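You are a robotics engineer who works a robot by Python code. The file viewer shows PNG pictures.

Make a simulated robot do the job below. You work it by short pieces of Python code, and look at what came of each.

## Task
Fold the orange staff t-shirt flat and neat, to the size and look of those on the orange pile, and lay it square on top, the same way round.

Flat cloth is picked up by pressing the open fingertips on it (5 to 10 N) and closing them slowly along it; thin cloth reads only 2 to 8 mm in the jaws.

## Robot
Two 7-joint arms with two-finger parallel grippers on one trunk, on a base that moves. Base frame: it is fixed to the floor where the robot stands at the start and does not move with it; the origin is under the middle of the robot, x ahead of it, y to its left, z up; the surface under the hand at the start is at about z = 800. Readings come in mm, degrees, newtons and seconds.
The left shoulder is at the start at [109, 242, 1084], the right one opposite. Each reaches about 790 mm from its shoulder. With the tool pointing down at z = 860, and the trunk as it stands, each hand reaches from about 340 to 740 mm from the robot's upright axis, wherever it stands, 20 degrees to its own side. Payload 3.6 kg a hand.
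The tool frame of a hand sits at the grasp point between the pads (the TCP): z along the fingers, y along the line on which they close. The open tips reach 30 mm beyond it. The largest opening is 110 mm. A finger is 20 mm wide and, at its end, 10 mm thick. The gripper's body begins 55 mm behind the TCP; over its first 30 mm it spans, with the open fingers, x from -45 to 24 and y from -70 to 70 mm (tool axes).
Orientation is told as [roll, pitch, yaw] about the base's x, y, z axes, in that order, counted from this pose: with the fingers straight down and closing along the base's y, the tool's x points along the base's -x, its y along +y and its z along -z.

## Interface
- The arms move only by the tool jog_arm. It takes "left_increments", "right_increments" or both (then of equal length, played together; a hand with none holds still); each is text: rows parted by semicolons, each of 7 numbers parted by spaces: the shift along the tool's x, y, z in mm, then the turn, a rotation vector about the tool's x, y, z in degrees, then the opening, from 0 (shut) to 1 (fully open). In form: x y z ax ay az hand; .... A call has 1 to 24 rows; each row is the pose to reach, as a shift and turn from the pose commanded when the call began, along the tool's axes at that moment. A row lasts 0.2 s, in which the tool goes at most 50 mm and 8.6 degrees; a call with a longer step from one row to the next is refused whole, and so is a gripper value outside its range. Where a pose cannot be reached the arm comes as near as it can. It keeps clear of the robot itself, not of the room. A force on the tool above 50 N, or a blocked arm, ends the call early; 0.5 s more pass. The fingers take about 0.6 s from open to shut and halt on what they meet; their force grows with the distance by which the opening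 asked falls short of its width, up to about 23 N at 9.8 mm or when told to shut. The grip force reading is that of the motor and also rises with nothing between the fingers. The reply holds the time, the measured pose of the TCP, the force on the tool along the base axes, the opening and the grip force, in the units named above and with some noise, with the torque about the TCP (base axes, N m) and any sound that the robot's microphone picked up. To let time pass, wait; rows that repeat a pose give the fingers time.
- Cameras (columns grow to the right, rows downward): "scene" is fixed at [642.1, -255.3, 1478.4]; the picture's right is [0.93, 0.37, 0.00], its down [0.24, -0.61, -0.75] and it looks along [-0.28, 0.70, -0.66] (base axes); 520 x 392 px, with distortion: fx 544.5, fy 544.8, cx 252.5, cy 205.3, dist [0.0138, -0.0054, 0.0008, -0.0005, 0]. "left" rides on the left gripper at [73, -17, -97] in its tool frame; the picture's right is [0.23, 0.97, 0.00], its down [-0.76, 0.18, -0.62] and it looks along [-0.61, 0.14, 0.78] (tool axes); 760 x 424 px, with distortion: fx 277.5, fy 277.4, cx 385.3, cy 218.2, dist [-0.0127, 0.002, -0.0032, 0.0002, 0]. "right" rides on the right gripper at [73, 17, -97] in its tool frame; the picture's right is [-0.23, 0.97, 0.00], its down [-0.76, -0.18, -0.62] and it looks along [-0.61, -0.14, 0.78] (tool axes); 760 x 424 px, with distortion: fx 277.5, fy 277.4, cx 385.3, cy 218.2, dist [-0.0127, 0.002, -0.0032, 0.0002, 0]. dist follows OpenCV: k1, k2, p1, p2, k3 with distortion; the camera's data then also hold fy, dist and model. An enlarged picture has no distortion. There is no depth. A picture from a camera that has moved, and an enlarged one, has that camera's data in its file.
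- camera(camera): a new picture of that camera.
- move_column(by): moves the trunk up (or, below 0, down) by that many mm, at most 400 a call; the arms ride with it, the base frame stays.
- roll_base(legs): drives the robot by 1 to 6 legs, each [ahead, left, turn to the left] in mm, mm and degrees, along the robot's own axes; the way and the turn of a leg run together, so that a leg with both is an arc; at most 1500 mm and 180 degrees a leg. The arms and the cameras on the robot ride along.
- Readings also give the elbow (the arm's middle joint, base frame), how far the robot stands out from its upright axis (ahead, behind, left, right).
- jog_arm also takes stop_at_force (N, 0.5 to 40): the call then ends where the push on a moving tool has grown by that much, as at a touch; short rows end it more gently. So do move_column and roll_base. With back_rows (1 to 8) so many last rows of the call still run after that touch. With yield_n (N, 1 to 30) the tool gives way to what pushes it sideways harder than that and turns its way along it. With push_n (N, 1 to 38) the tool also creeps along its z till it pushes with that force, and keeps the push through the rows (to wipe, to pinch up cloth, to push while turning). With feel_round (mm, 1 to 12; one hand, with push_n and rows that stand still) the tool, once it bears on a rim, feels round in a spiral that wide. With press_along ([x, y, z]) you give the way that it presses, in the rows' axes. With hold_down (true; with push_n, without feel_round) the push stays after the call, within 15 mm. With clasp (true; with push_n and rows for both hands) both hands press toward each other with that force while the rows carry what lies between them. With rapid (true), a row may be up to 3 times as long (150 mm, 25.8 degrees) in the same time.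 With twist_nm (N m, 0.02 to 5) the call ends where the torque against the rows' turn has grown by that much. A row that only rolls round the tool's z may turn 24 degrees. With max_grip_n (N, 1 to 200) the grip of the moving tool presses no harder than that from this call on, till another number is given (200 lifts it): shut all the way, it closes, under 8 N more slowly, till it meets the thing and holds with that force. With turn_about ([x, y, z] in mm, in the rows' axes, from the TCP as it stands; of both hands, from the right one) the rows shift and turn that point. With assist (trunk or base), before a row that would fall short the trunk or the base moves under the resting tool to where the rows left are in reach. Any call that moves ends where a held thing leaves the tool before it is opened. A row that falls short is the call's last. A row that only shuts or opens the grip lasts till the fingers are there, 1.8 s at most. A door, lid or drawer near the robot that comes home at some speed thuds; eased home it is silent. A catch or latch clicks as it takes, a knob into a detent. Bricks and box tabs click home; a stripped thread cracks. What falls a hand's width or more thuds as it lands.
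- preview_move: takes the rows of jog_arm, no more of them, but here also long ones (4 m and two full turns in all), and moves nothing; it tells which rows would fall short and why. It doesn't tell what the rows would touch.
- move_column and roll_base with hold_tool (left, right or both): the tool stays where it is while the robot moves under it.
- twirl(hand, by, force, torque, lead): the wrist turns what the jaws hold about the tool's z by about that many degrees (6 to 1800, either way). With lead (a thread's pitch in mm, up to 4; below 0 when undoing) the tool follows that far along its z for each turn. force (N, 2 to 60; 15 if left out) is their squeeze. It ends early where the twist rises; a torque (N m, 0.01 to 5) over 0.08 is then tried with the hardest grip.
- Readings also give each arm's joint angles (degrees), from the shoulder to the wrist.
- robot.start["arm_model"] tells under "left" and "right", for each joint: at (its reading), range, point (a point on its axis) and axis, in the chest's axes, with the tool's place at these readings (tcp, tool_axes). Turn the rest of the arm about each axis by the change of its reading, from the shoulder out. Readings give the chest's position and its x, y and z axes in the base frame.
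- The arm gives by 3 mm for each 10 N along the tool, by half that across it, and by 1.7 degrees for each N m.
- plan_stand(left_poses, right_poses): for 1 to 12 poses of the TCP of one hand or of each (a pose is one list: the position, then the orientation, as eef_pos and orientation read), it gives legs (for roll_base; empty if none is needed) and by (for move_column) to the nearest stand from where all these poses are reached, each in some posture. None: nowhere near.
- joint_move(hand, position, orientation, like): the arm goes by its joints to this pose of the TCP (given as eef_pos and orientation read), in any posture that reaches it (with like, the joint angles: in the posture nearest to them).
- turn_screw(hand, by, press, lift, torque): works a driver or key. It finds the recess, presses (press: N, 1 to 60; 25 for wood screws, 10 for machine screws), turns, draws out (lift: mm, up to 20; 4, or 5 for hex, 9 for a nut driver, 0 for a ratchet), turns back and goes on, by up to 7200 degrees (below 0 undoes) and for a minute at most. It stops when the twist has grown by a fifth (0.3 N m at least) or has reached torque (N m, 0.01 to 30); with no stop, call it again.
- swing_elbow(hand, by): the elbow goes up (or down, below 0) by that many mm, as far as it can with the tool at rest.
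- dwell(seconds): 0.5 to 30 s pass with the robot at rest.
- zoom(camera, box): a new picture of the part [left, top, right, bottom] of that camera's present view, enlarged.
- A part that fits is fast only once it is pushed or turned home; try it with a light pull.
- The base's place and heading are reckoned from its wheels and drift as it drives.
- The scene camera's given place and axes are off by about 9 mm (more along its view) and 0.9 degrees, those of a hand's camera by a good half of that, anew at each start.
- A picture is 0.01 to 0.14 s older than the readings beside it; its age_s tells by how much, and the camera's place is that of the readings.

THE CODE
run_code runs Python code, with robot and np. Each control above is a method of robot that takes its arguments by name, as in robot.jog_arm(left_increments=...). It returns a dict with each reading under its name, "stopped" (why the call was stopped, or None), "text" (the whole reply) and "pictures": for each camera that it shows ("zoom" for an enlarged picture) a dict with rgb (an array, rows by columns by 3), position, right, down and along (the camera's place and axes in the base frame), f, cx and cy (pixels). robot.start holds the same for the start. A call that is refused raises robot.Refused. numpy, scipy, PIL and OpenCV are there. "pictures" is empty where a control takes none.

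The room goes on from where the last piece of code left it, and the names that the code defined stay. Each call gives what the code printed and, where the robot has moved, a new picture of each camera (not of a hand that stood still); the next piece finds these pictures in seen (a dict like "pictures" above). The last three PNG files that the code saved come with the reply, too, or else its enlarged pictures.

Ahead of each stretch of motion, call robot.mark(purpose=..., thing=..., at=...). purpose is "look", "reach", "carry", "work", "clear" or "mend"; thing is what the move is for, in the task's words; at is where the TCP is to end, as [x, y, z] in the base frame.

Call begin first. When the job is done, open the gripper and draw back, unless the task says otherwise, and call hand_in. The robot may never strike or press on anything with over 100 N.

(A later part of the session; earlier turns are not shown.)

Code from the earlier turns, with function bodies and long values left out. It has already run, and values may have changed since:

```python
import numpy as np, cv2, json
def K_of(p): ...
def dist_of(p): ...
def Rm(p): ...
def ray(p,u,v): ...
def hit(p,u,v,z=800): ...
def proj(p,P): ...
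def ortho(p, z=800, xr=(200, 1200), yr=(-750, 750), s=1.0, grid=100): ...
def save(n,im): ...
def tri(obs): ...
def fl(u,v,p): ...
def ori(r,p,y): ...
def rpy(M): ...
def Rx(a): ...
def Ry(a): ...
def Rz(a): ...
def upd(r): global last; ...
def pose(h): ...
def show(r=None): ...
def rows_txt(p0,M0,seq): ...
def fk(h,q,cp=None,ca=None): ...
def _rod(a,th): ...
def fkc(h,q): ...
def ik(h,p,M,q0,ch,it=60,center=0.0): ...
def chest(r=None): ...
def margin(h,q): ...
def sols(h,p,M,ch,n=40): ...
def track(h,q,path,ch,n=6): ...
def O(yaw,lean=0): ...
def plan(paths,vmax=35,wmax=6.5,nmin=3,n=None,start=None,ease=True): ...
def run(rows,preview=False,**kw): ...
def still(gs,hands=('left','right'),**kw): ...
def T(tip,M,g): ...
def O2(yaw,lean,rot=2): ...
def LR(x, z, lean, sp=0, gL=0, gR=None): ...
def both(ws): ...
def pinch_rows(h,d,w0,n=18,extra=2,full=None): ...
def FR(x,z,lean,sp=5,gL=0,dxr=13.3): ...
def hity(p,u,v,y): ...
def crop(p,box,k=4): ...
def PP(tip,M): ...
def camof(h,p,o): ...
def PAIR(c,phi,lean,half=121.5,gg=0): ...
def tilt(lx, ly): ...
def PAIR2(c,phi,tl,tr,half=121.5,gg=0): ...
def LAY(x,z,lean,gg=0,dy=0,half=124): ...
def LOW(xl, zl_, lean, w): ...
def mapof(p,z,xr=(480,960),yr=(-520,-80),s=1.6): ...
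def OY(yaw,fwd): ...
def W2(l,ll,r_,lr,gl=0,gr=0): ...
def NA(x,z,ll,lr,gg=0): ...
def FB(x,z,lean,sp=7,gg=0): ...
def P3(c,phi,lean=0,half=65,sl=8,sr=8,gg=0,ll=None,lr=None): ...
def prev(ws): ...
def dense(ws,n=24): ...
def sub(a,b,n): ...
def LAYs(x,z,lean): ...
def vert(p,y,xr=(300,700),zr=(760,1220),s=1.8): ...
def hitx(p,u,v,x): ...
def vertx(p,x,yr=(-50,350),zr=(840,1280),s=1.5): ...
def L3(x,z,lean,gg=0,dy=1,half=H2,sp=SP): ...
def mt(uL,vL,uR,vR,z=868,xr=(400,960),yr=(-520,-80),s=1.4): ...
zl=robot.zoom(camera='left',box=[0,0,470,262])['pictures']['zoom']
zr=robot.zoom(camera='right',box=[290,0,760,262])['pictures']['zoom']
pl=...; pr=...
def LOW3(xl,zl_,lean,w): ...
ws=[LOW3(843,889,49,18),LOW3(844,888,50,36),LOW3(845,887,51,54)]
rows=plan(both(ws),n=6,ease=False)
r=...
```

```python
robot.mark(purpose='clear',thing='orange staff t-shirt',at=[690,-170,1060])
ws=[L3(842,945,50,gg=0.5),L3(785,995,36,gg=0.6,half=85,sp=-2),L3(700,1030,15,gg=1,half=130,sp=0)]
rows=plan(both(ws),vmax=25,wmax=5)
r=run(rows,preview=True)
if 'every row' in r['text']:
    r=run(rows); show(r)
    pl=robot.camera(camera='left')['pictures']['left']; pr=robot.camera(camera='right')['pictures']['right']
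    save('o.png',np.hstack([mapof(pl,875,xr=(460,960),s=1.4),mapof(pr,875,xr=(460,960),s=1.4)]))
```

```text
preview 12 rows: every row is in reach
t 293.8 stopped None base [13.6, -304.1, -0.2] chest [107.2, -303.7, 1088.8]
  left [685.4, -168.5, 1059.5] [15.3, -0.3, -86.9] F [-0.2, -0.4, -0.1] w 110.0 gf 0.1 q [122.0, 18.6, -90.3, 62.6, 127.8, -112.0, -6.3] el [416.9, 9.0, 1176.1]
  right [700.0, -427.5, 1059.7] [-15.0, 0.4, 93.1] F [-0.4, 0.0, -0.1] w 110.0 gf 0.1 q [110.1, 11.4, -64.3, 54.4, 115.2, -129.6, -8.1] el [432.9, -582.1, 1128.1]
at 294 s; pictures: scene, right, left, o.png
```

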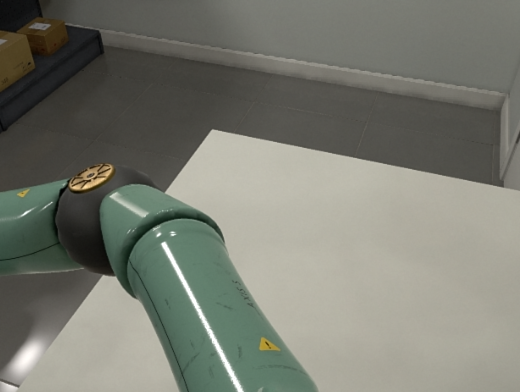

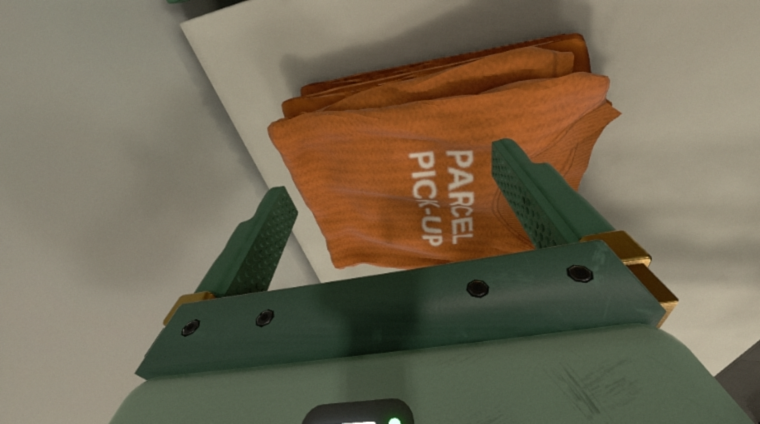

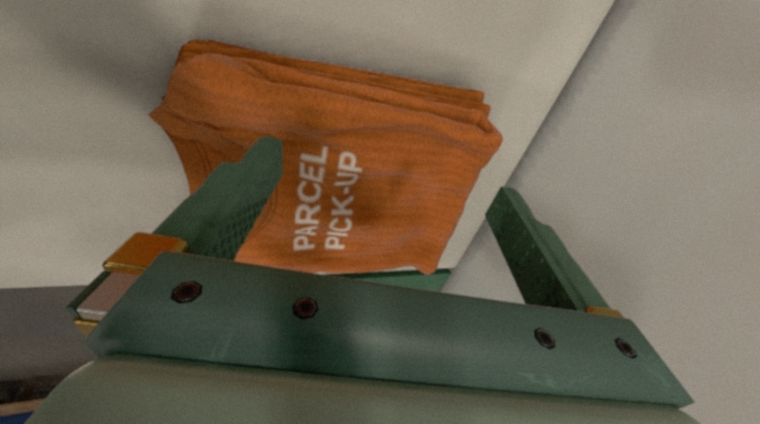

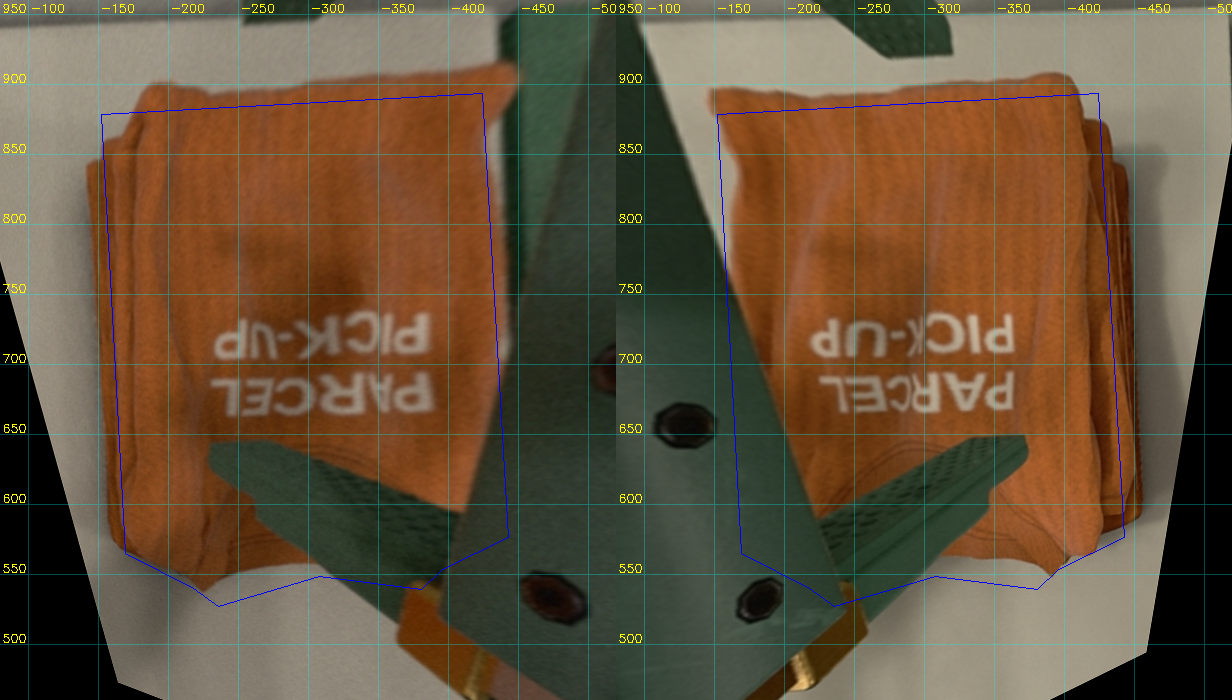

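```python
show()
ZL=robot.zoom(camera='left',box=[110,20,560,290])['pictures']['zoom']; ZR=robot.zoom(camera='right',box=[220,20,670,290])['pictures']['zoom']
save('z1.png',cv2.resize(ZL['rgb'],None,fx=1.6,fy=1.6,interpolation=cv2.INTER_CUBIC)); save('z2.png',cv2.resize(ZR['rgb'],None,fx=1.6,fy=1.6,interpolation=cv2.INTER_CUBIC))
print(ZL['rgb'].shape,ZR['rgb'].shape)
save('o.png',np.hstack([mapof(ZL,885,xr=(480,960),s=1.6),mapof(ZR,885,xr=(480,960),s=1.6)]))
```

```text
t 293.8 stopped None base [13.6, -304.1, -0.2] chest [107.2, -303.7, 1088.8]
  left [685.4, -168.5, 1059.5] [15.3, -0.3, -86.9] F [-0.2, -0.4, -0.1] w 110.0 gf 0.1 q [122.0, 18.6, -90.3, 62.6, 127.8, -112.0, -6.3] el [416.9, 9.0, 1176.1]
  right [700.0, -427.5, 1059.7] [-15.0, 0.4, 93.1] F [-0.4, 0.0, -0.1] w 110.0 gf 0.1 q [110.1, 11.4, -64.3, 54.4, 115.2, -129.6, -8.1] el [432.9, -582.1, 1128.1]
(422, 760, 3) (422, 760, 3)
at 294 s; pictures: z1.png, z2.png, o.png
```

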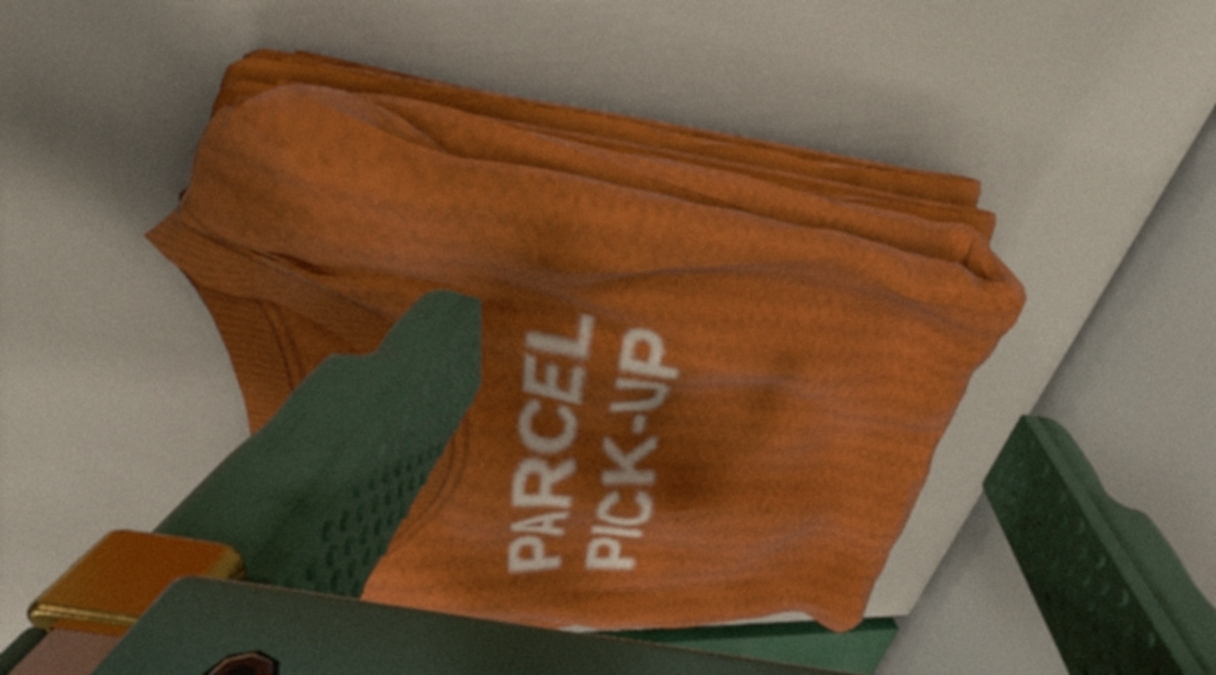

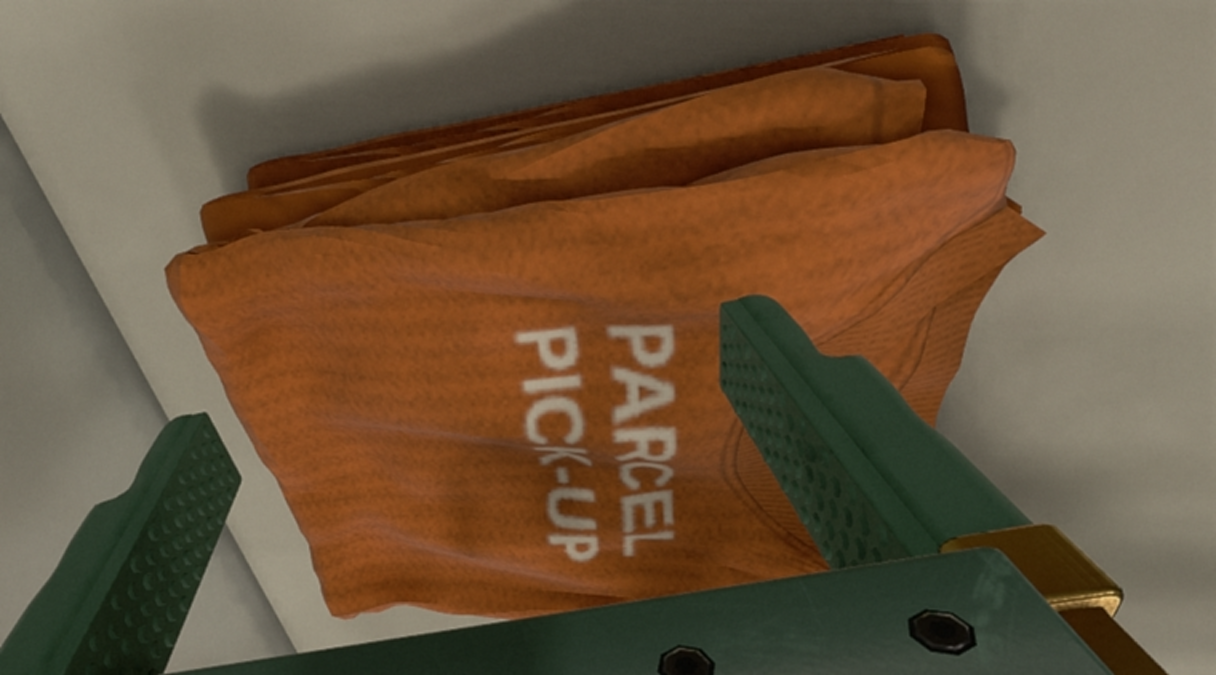

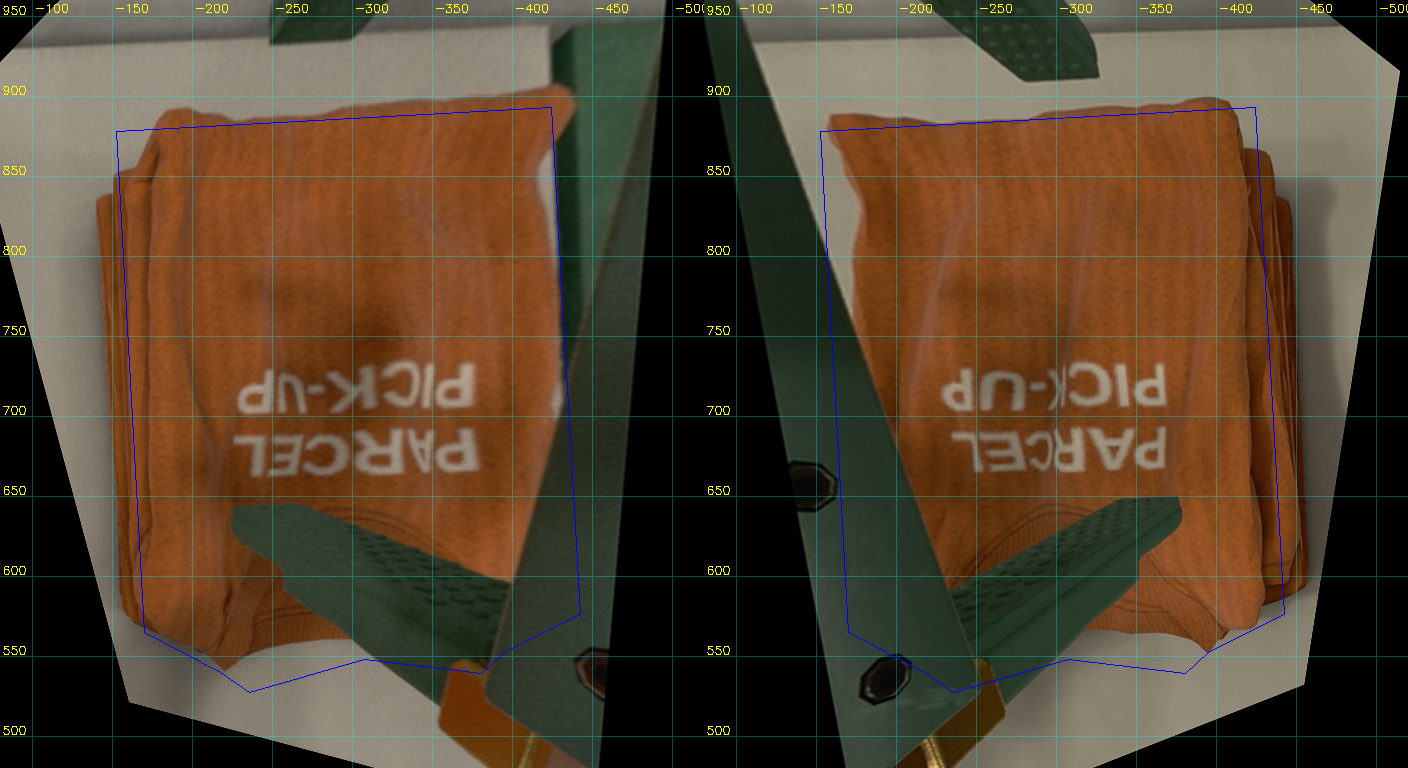

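```python
k=1/1.6
for n,a,b in [('far-left',(1022,300),(337,614)),('far-right',(845,628),(168,272)),('P top',(511,572),(672,327)),('P2 foot',(634,570),(516,333)),('L tip',(594,316),(624,554)),('P3 foot',(678,376),(549,537))]:
    print(n,tri([(ZL,a[0]*k,a[1]*k),(ZR,b[0]*k,b[1]*k)]))
# plane sweep
xr=(520,920); yr=(-460,-130); s=1.0
zs=np.arange(850,925,1.5); sc_=[]
def prep(im):
    g_=cv2.cvtColor(im,cv2.COLOR_RGB2GRAY).astype('f4'); return cv2.GaussianBlur(g_,(0,0),1.0)-cv2.GaussianBlur(g_,(0,0),5)
for z in zs:
    A=prep(ortho(ZL,z=z,xr=xr,yr=yr,s=s,grid=0)); B=prep(ortho(ZR,z=z,xr=xr,yr=yr,s=s,grid=0))
    bl=lambda m: cv2.GaussianBlur(m,(0,0),9)
    sc_.append(bl(A*B)/np.sqrt(bl(A*A)*bl(B*B)+1e-6))
sc_=np.array(sc_); Z=zs[sc_.argmax(0)]; C=sc_.max(0)
print('     y:',*[f'{y:5d}' for y in range(-180,-421,-20)])
for x in range(880,560,-20):
    print(f'x={x}:',*[(f'{Z[xr[1]-x,yr[1]-y]:5.0f}' if C[xr[1]-x,yr[1]-y]>0.35 else '    .') for y in range(-180,-421,-20)])
for z in (862,870,880):
    print(z,'collar L',hit(ZL,146*k,236*k,z).round(),'collar R',hit(ZR,1046*k,233*k,z).round(),'hem R',hit(ZR,923*k,82*k,z).round(),'shoulder R',hit(ZR,1012*k,142*k,z).round(),'left edge',hit(ZL,300*k,84*k,z).round(),hit(ZL,600*k,143*k,z).round(),hit(ZL,975*k,228*k,z).round(),'right edge',hit(ZR,820*k,68*k,z).round(),hit(ZR,500*k,155*k,z).round(),hit(ZR,290*k,226*k,z).round())
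```

```text
far-left (array([ 872.5, -179.8,  900.9]), [1.6, 1.6])
far-right (array([ 879.7, -411.9,  903.4]), [0.3, 0.3])
P top (array([ 667.4, -370.6,  893.1]), [0.2, 0.2])
P2 foot (array([ 731.3, -369.9,  891.8]), [0.7, 0.7])
L tip (array([ 689.9, -229. ,  878.7]), [0.5, 0.5])
P3 foot (array([ 728.7, -247.6,  887.9]), [0.2, 0.2])
     y:  -180  -200  -220  -240  -260  -280  -300  -320  -340  -360  -380  -400  -420
x=880:   898   901   892   906   900   877   880   878     .     .     .     .     .
x=860:     .   901   895   912   852   852     .   853   866   858     .     .   871
x=840:   853     .   877   853   862   876   876     .     .   889     .   890   890
x=820:   865   894   884   865   894   859   908   859     .   872     .   892   890
x=800:   864   894   894   895   895   880   860   860   892   866   858   892   922
x=780:   892   877   877   880   884   878   852   907   894   866   896   894   922
x=760:   889   908   880   898   894   877     .   862   919   890   890   913   894
x=740:   919   884     .   888   877   877   894   894   890   889   890   914   894
x=720:   865   889   886   886   878   878   922   892   889   888   889   920   892
x=700:   865   890   883   868   864   880   882   894   888   888   889   920   916
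x=680:     .     .   878   880   878   878   871   894   919   858   890   918   914
x=660:     .   864     .   878   892   865   870   850   852   859   892   883   913
x=640:     .     .     .     .     .     .     .     .     .     .     .     .   912
x=620:     .     .     .     .     .     .     .     .     .     .     .     .   908
x=600:   896   854     .     .     .     .     .     .     .     .   892     .   907
x=580:     .     .     .     .     .     .     .     .     .     .     .     .     .
862 collar L [ 533. -231.  862.] collar R [ 542. -385.  862.] hem R [ 591. -439.  862.] shoulder R [ 561. -417.  862.] left edge [ 585. -170.  862.] [ 684. -166.  862.] [ 862. -164.  862.] right edge [ 623. -448.  862.] [ 735. -433.  862.] [ 838. -414.  862.]
870 collar L [ 536. -227.  870.] collar R [ 545. -389.  870.] hem R [ 593. -441.  870.] shoulder R [ 564. -420.  870.] left edge [ 586. -168.  870.] [ 682. -164.  870.] [ 856. -162.  870.] right edge [ 624. -449.  870.] [ 733. -435.  870.] [ 833. -416.  870.]
880 collar L [ 540. -223.  880.] collar R [ 549. -393.  880.] hem R [ 595. -443.  880.] shoulder R [ 567. -423.  880.] left edge [ 588. -165.  880.] [ 681. -162.  880.] [ 848. -160.  880.] right edge [ 625. -451.  880.] [ 731. -437.  880.] [ 827. -419.  880.]
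at 294 s; pictures: none, as the robot has not moved
```

```python
robot.mark(purpose='work',thing='orange staff t-shirt',at=[838,-191,898])
ws=[L3(800,965,34,gg=0.3,half=112,sp=0,dy=-4),L3(861,918,42,gg=0.0,half=105,sp=0,dy=-6)]
pr_ws=[L3(862,875,42,gg=0.0,half=105,sp=0,dy=-6)]
r=run(plan(both(ws+pr_ws),vmax=28,wmax=5),preview=True)
if 'every row' in r['text']:
    r=run(plan(both(ws),vmax=28,wmax=5)); show(r)
```

```text
preview 11 rows: right hand would fall short: row 8, 9, 10, 11 (row 8: the arm is stretched; short by 13.0 mm and 1.0 degrees; the last pose is in reach with the trunk moved by -150.0 mm; with assist the robot looks for a place from which the rows are in reach)
at 294 s; pictures: scene
```

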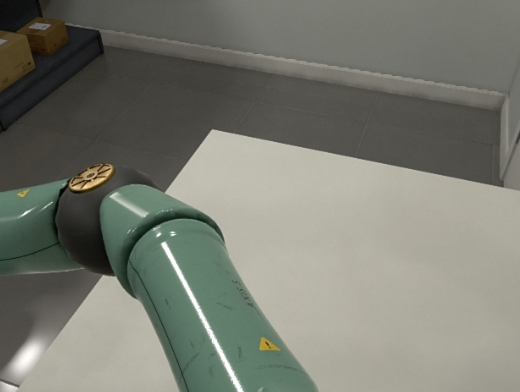

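```python
for x,ln in [(850,45),(855,46),(855,48),(858,48),(850,47),(845,44)]:
    ws=[L3(795,965,36,gg=0.3,half=112,sp=0,dy=-4),L3(x-1,918,ln,gg=0.0,half=105,sp=0,dy=-6),L3(x,876,ln,gg=0.0,half=105,sp=0,dy=-6)]
    print(x,ln,'body corner above tips',round(85*np.cos(np.radians(ln))-70*np.sin(np.radians(ln)),1),prev(dense(ws,14))[:200])
```

```text
850 45 body corner above tips 10.6 every row is in reach
855 46 body corner above tips 8.7 every row is in reach
855 48 body corner above tips 4.9 every row is in reach
858 48 body corner above tips 4.9 every row is in reach
850 47 body corner above tips 6.8 every row is in reach
845 44 body corner above tips 12.5 every row is in reach
at 294 s; pictures: scene
```

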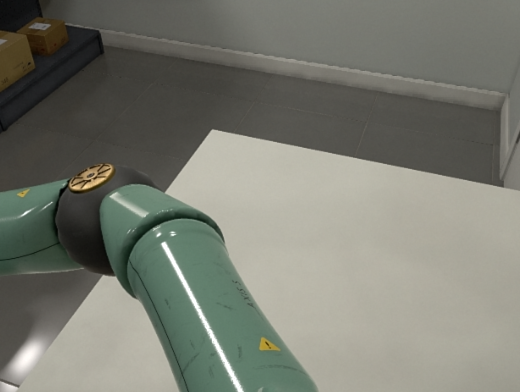

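```python
robot.mark(purpose='work',thing='orange staff t-shirt',at=[828,-191,897])
ws=[L3(795,965,36,gg=0.3,half=112,sp=0,dy=-4),L3(854,918,46,gg=0.0,half=105,sp=0,dy=-6)]
r=run(plan(both(ws),vmax=28,wmax=5)); show(r)
if not r['stopped']:
    r=run(plan(both([L3(855,875,46,gg=0.0,half=105,sp=0,dy=-6)]),vmax=6,ease=False),stop_at_force=5); show(r)
```

```text
t 296.1 stopped None base [13.6, -304.1, -0.2] chest [107.2, -303.6, 1088.9]
  left [825.9, -191.8, 938.0] [45.5, 0.4, -87.1] F [-1.5, -0.9, 0.2] w 0.0 gf 17.9 q [103.9, 6.9, -92.2, 42.7, 75.2, -64.4, -22.4] el [440.0, -54.2, 1081.1]
  right [837.5, -401.5, 938.8] [-45.9, -0.5, 93.3] F [-0.6, -0.5, -0.2] w 0.0 gf 18.5 q [96.8, 1.5, -67.1, 33.5, 62.1, -64.3, -40.4] el [437.1, -526.8, 1054.0]
t 298.5 stopped None base [13.6, -304.1, -0.2] chest [106.9, -303.5, 1089.1]
  left [828.2, -192.9, 895.5] [46.2, -0.4, -86.5] F [-2.1, -0.6, 0.9] w 0.0 gf 17.9 q [100.7, 5.5, -96.1, 40.0, 72.4, -57.8, -20.9] el [439.0, -62.0, 1061.3]
  right [839.1, -402.7, 896.0] [-45.9, 0.1, 92.7] F [-0.3, -0.1, 0.3] w 0.0 gf 18.2 q [93.7, -0.4, -68.4, 29.0, 58.6, -58.2, -41.7] el [434.0, -516.9, 1036.9]
at 299 s; pictures: scene, right, left
```

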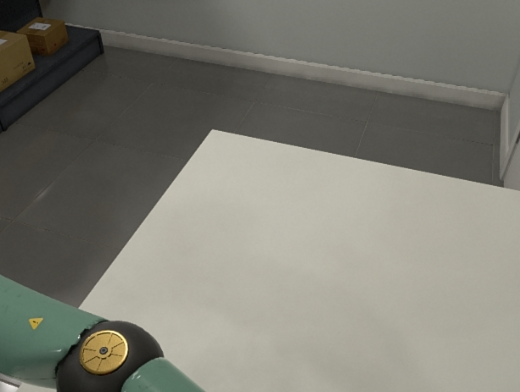

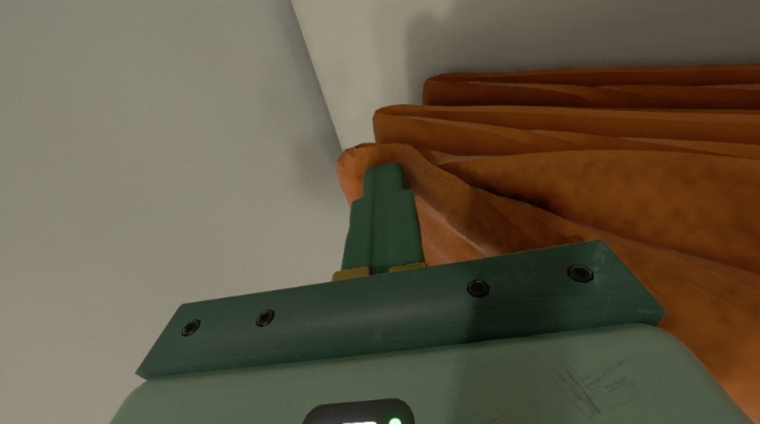

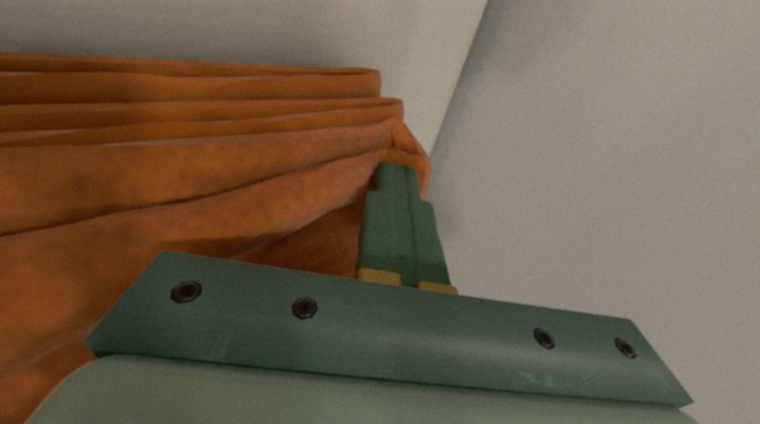

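```python
r=run(plan(both([L3(855,869,46,gg=0.0,half=105,sp=0,dy=-6)]),n=3,ease=False),stop_at_force=4); show(r)
robot.mark(purpose='clear',thing='orange staff t-shirt',at=[685,-168,1060])
ws=[L3(853,920,46,gg=0.0,half=105,sp=0,dy=-6),L3(790,985,34,gg=0.5,half=115,sp=0,dy=-3),L3(700,1030,15,gg=1,half=130,sp=0)]
rows=plan(both(ws),vmax=22,wmax=5)
r=run(rows,preview=True)
if 'every row' in r['text']:
    r=run(rows); show(r)
    ZL2=robot.zoom(camera='left',box=[110,20,560,290])['pictures']['zoom']; ZR2=robot.zoom(camera='right',box=[220,20,670,290])['pictures']['zoom']
    save('z1.png',cv2.resize(ZL2['rgb'],None,fx=1.6,fy=1.6,interpolation=cv2.INTER_CUBIC)); save('z2.png',cv2.resize(ZR2['rgb'],None,fx=1.6,fy=1.6,interpolation=cv2.INTER_CUBIC))
    save('o.png',np.hstack([mapof(ZL2,885,xr=(480,960),s=1.6),mapof(ZR2,885,xr=(480,960),s=1.6)]))
```

```text
t 300.0 stopped stopped in row 3 (left hand): the force on the tool changed by as much as was asked; the commanded pose now lies on the row's line, as far along as the tool got base [13.6, -304.1, -0.2] chest [106.6, -303.5, 1089.2]
  left [827.5, -192.8, 892.6] [46.2, 0.2, -87.0] F [-1.1, -0.9, 3.2] w 0.0 gf 18.3 q [100.4, 5.4, -96.1, 39.8, 72.1, -57.5, -21.6] el [439.0, -61.9, 1059.0]
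  right [839.2, -402.6, 892.4] [-46.1, 0.0, 93.2] F [-0.5, -0.6, 3.0] w 0.0 gf 18.0 q [93.3, -0.6, -68.3, 28.4, 58.6, -57.0, -42.9] el [433.1, -516.1, 1035.0]
preview 13 rows: every row is in reach
t 303.7 stopped None base [13.6, -304.1, -0.2] chest [107.2, -303.7, 1089.0]
  left [686.0, -167.8, 1058.8] [15.0, -0.2, -86.8] F [-0.6, -0.5, -0.2] w 110.0 gf 0.2 q [120.6, 18.3, -87.8, 61.9, 126.9, -114.1, -5.5] el [418.9, 8.2, 1169.9]
  right [699.7, -427.3, 1058.0] [-15.3, 0.3, 93.2] F [-0.1, 0.0, -0.4] w 110.0 gf 0.1 q [106.7, 10.0, -56.6, 55.1, 111.4, -135.0, -5.9] el [436.0, -575.8, 1113.0]
at 304 s; pictures: scene, right, left, z1.png, z2.png, o.png
```

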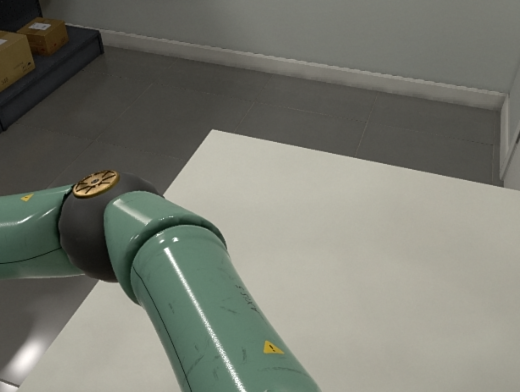

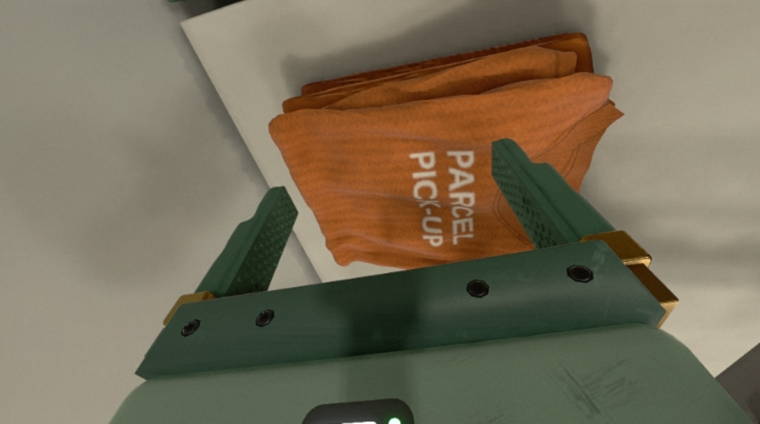

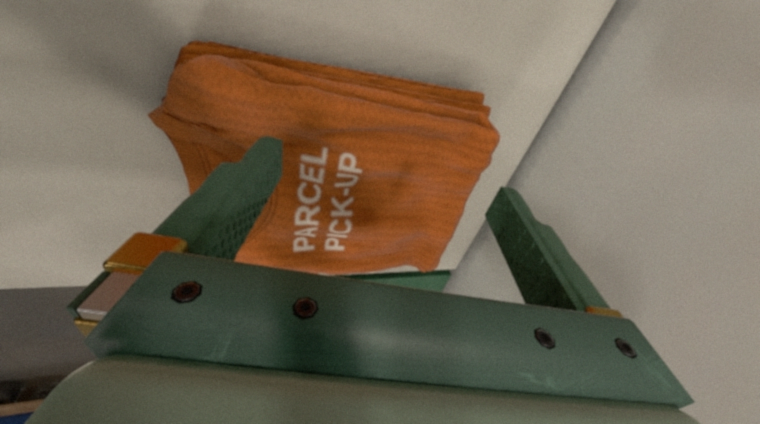

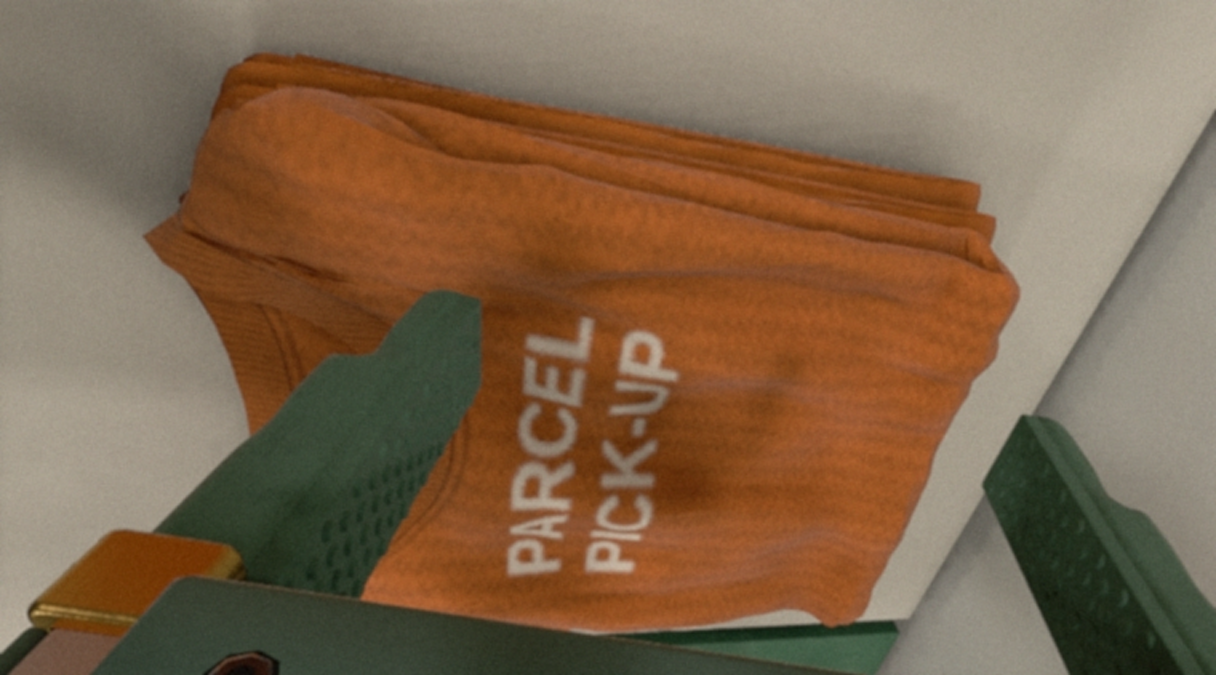

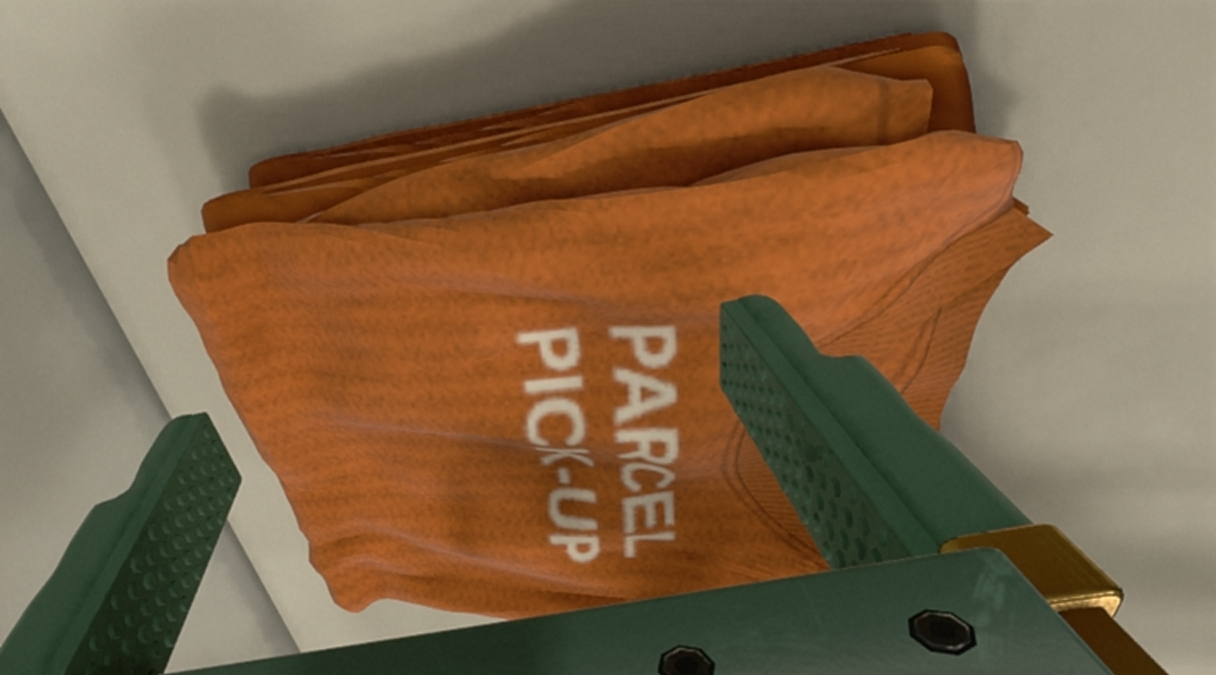

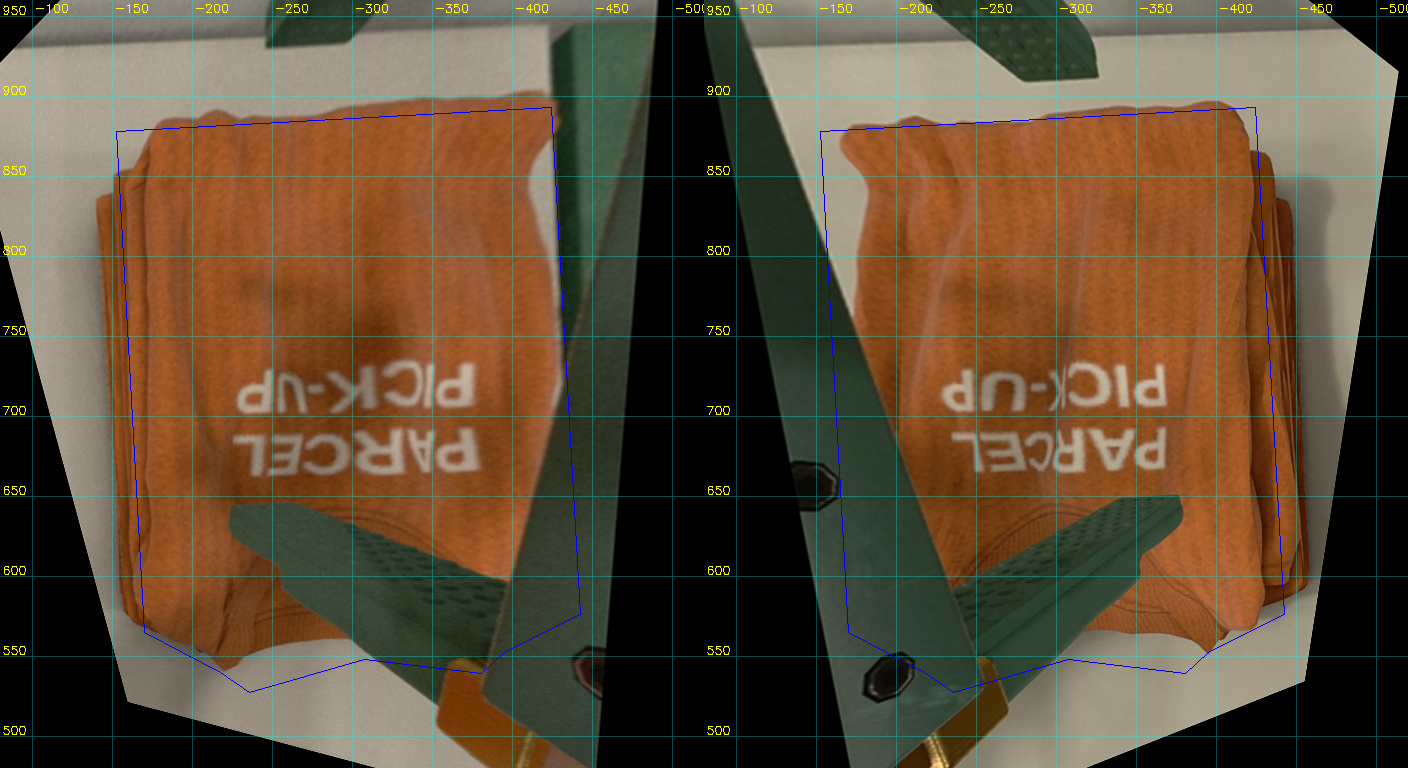

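```python
for n,a,b in [('far-left',(1017,293),(350,609)),('far-right',(845,623),(170,262)),('P top',(510,575),(675,328)),('L tip',(594,319),(626,555))]:
    print(n,tri([(ZL2,a[0]*k,a[1]*k),(ZR2,b[0]*k,b[1]*k)]))
cl=hit(ZL2,143*k,237*k,865); cr=hit(ZR2,1053*k,235*k,865)
print('collar tips',cl.round(),cr.round(),'angle',np.degrees(np.arctan2(cr[0]-cl[0],cl[1]-cr[1])).round(1))
show()
```

```text
far-left (array([ 868.5, -176.9,  895.4]), [3.9, 3.9])
far-right (array([ 883.4, -412.9,  895.3]), [0.5, 0.5])
P top (array([ 667.1, -370.7,  893.2]), [0.1, 0.1])
L tip (array([ 689.6, -228.9,  878.6]), [0.0, 0.0])
collar tips [ 533. -229.  865.] [ 543. -386.  865.] angle 3.4
t 303.7 stopped None base [13.6, -304.1, -0.2] chest [107.2, -303.7, 1089.0]
  left [686.0, -167.8, 1058.8] [15.0, -0.2, -86.8] F [-0.6, -0.5, -0.2] w 110.0 gf 0.2 q [120.6, 18.3, -87.8, 61.9, 126.9, -114.1, -5.5] el [418.9, 8.2, 1169.9]
  right [699.7, -427.3, 1058.0] [-15.3, 0.3, 93.2] F [-0.1, 0.0, -0.4] w 110.0 gf 0.1 q [106.7, 10.0, -56.6, 55.1, 111.4, -135.0, -5.9] el [436.0, -575.8, 1113.0]
at 304 s; pictures: none, as the robot has not moved
```

Request:
hand_in()

```text
Handed in.
```

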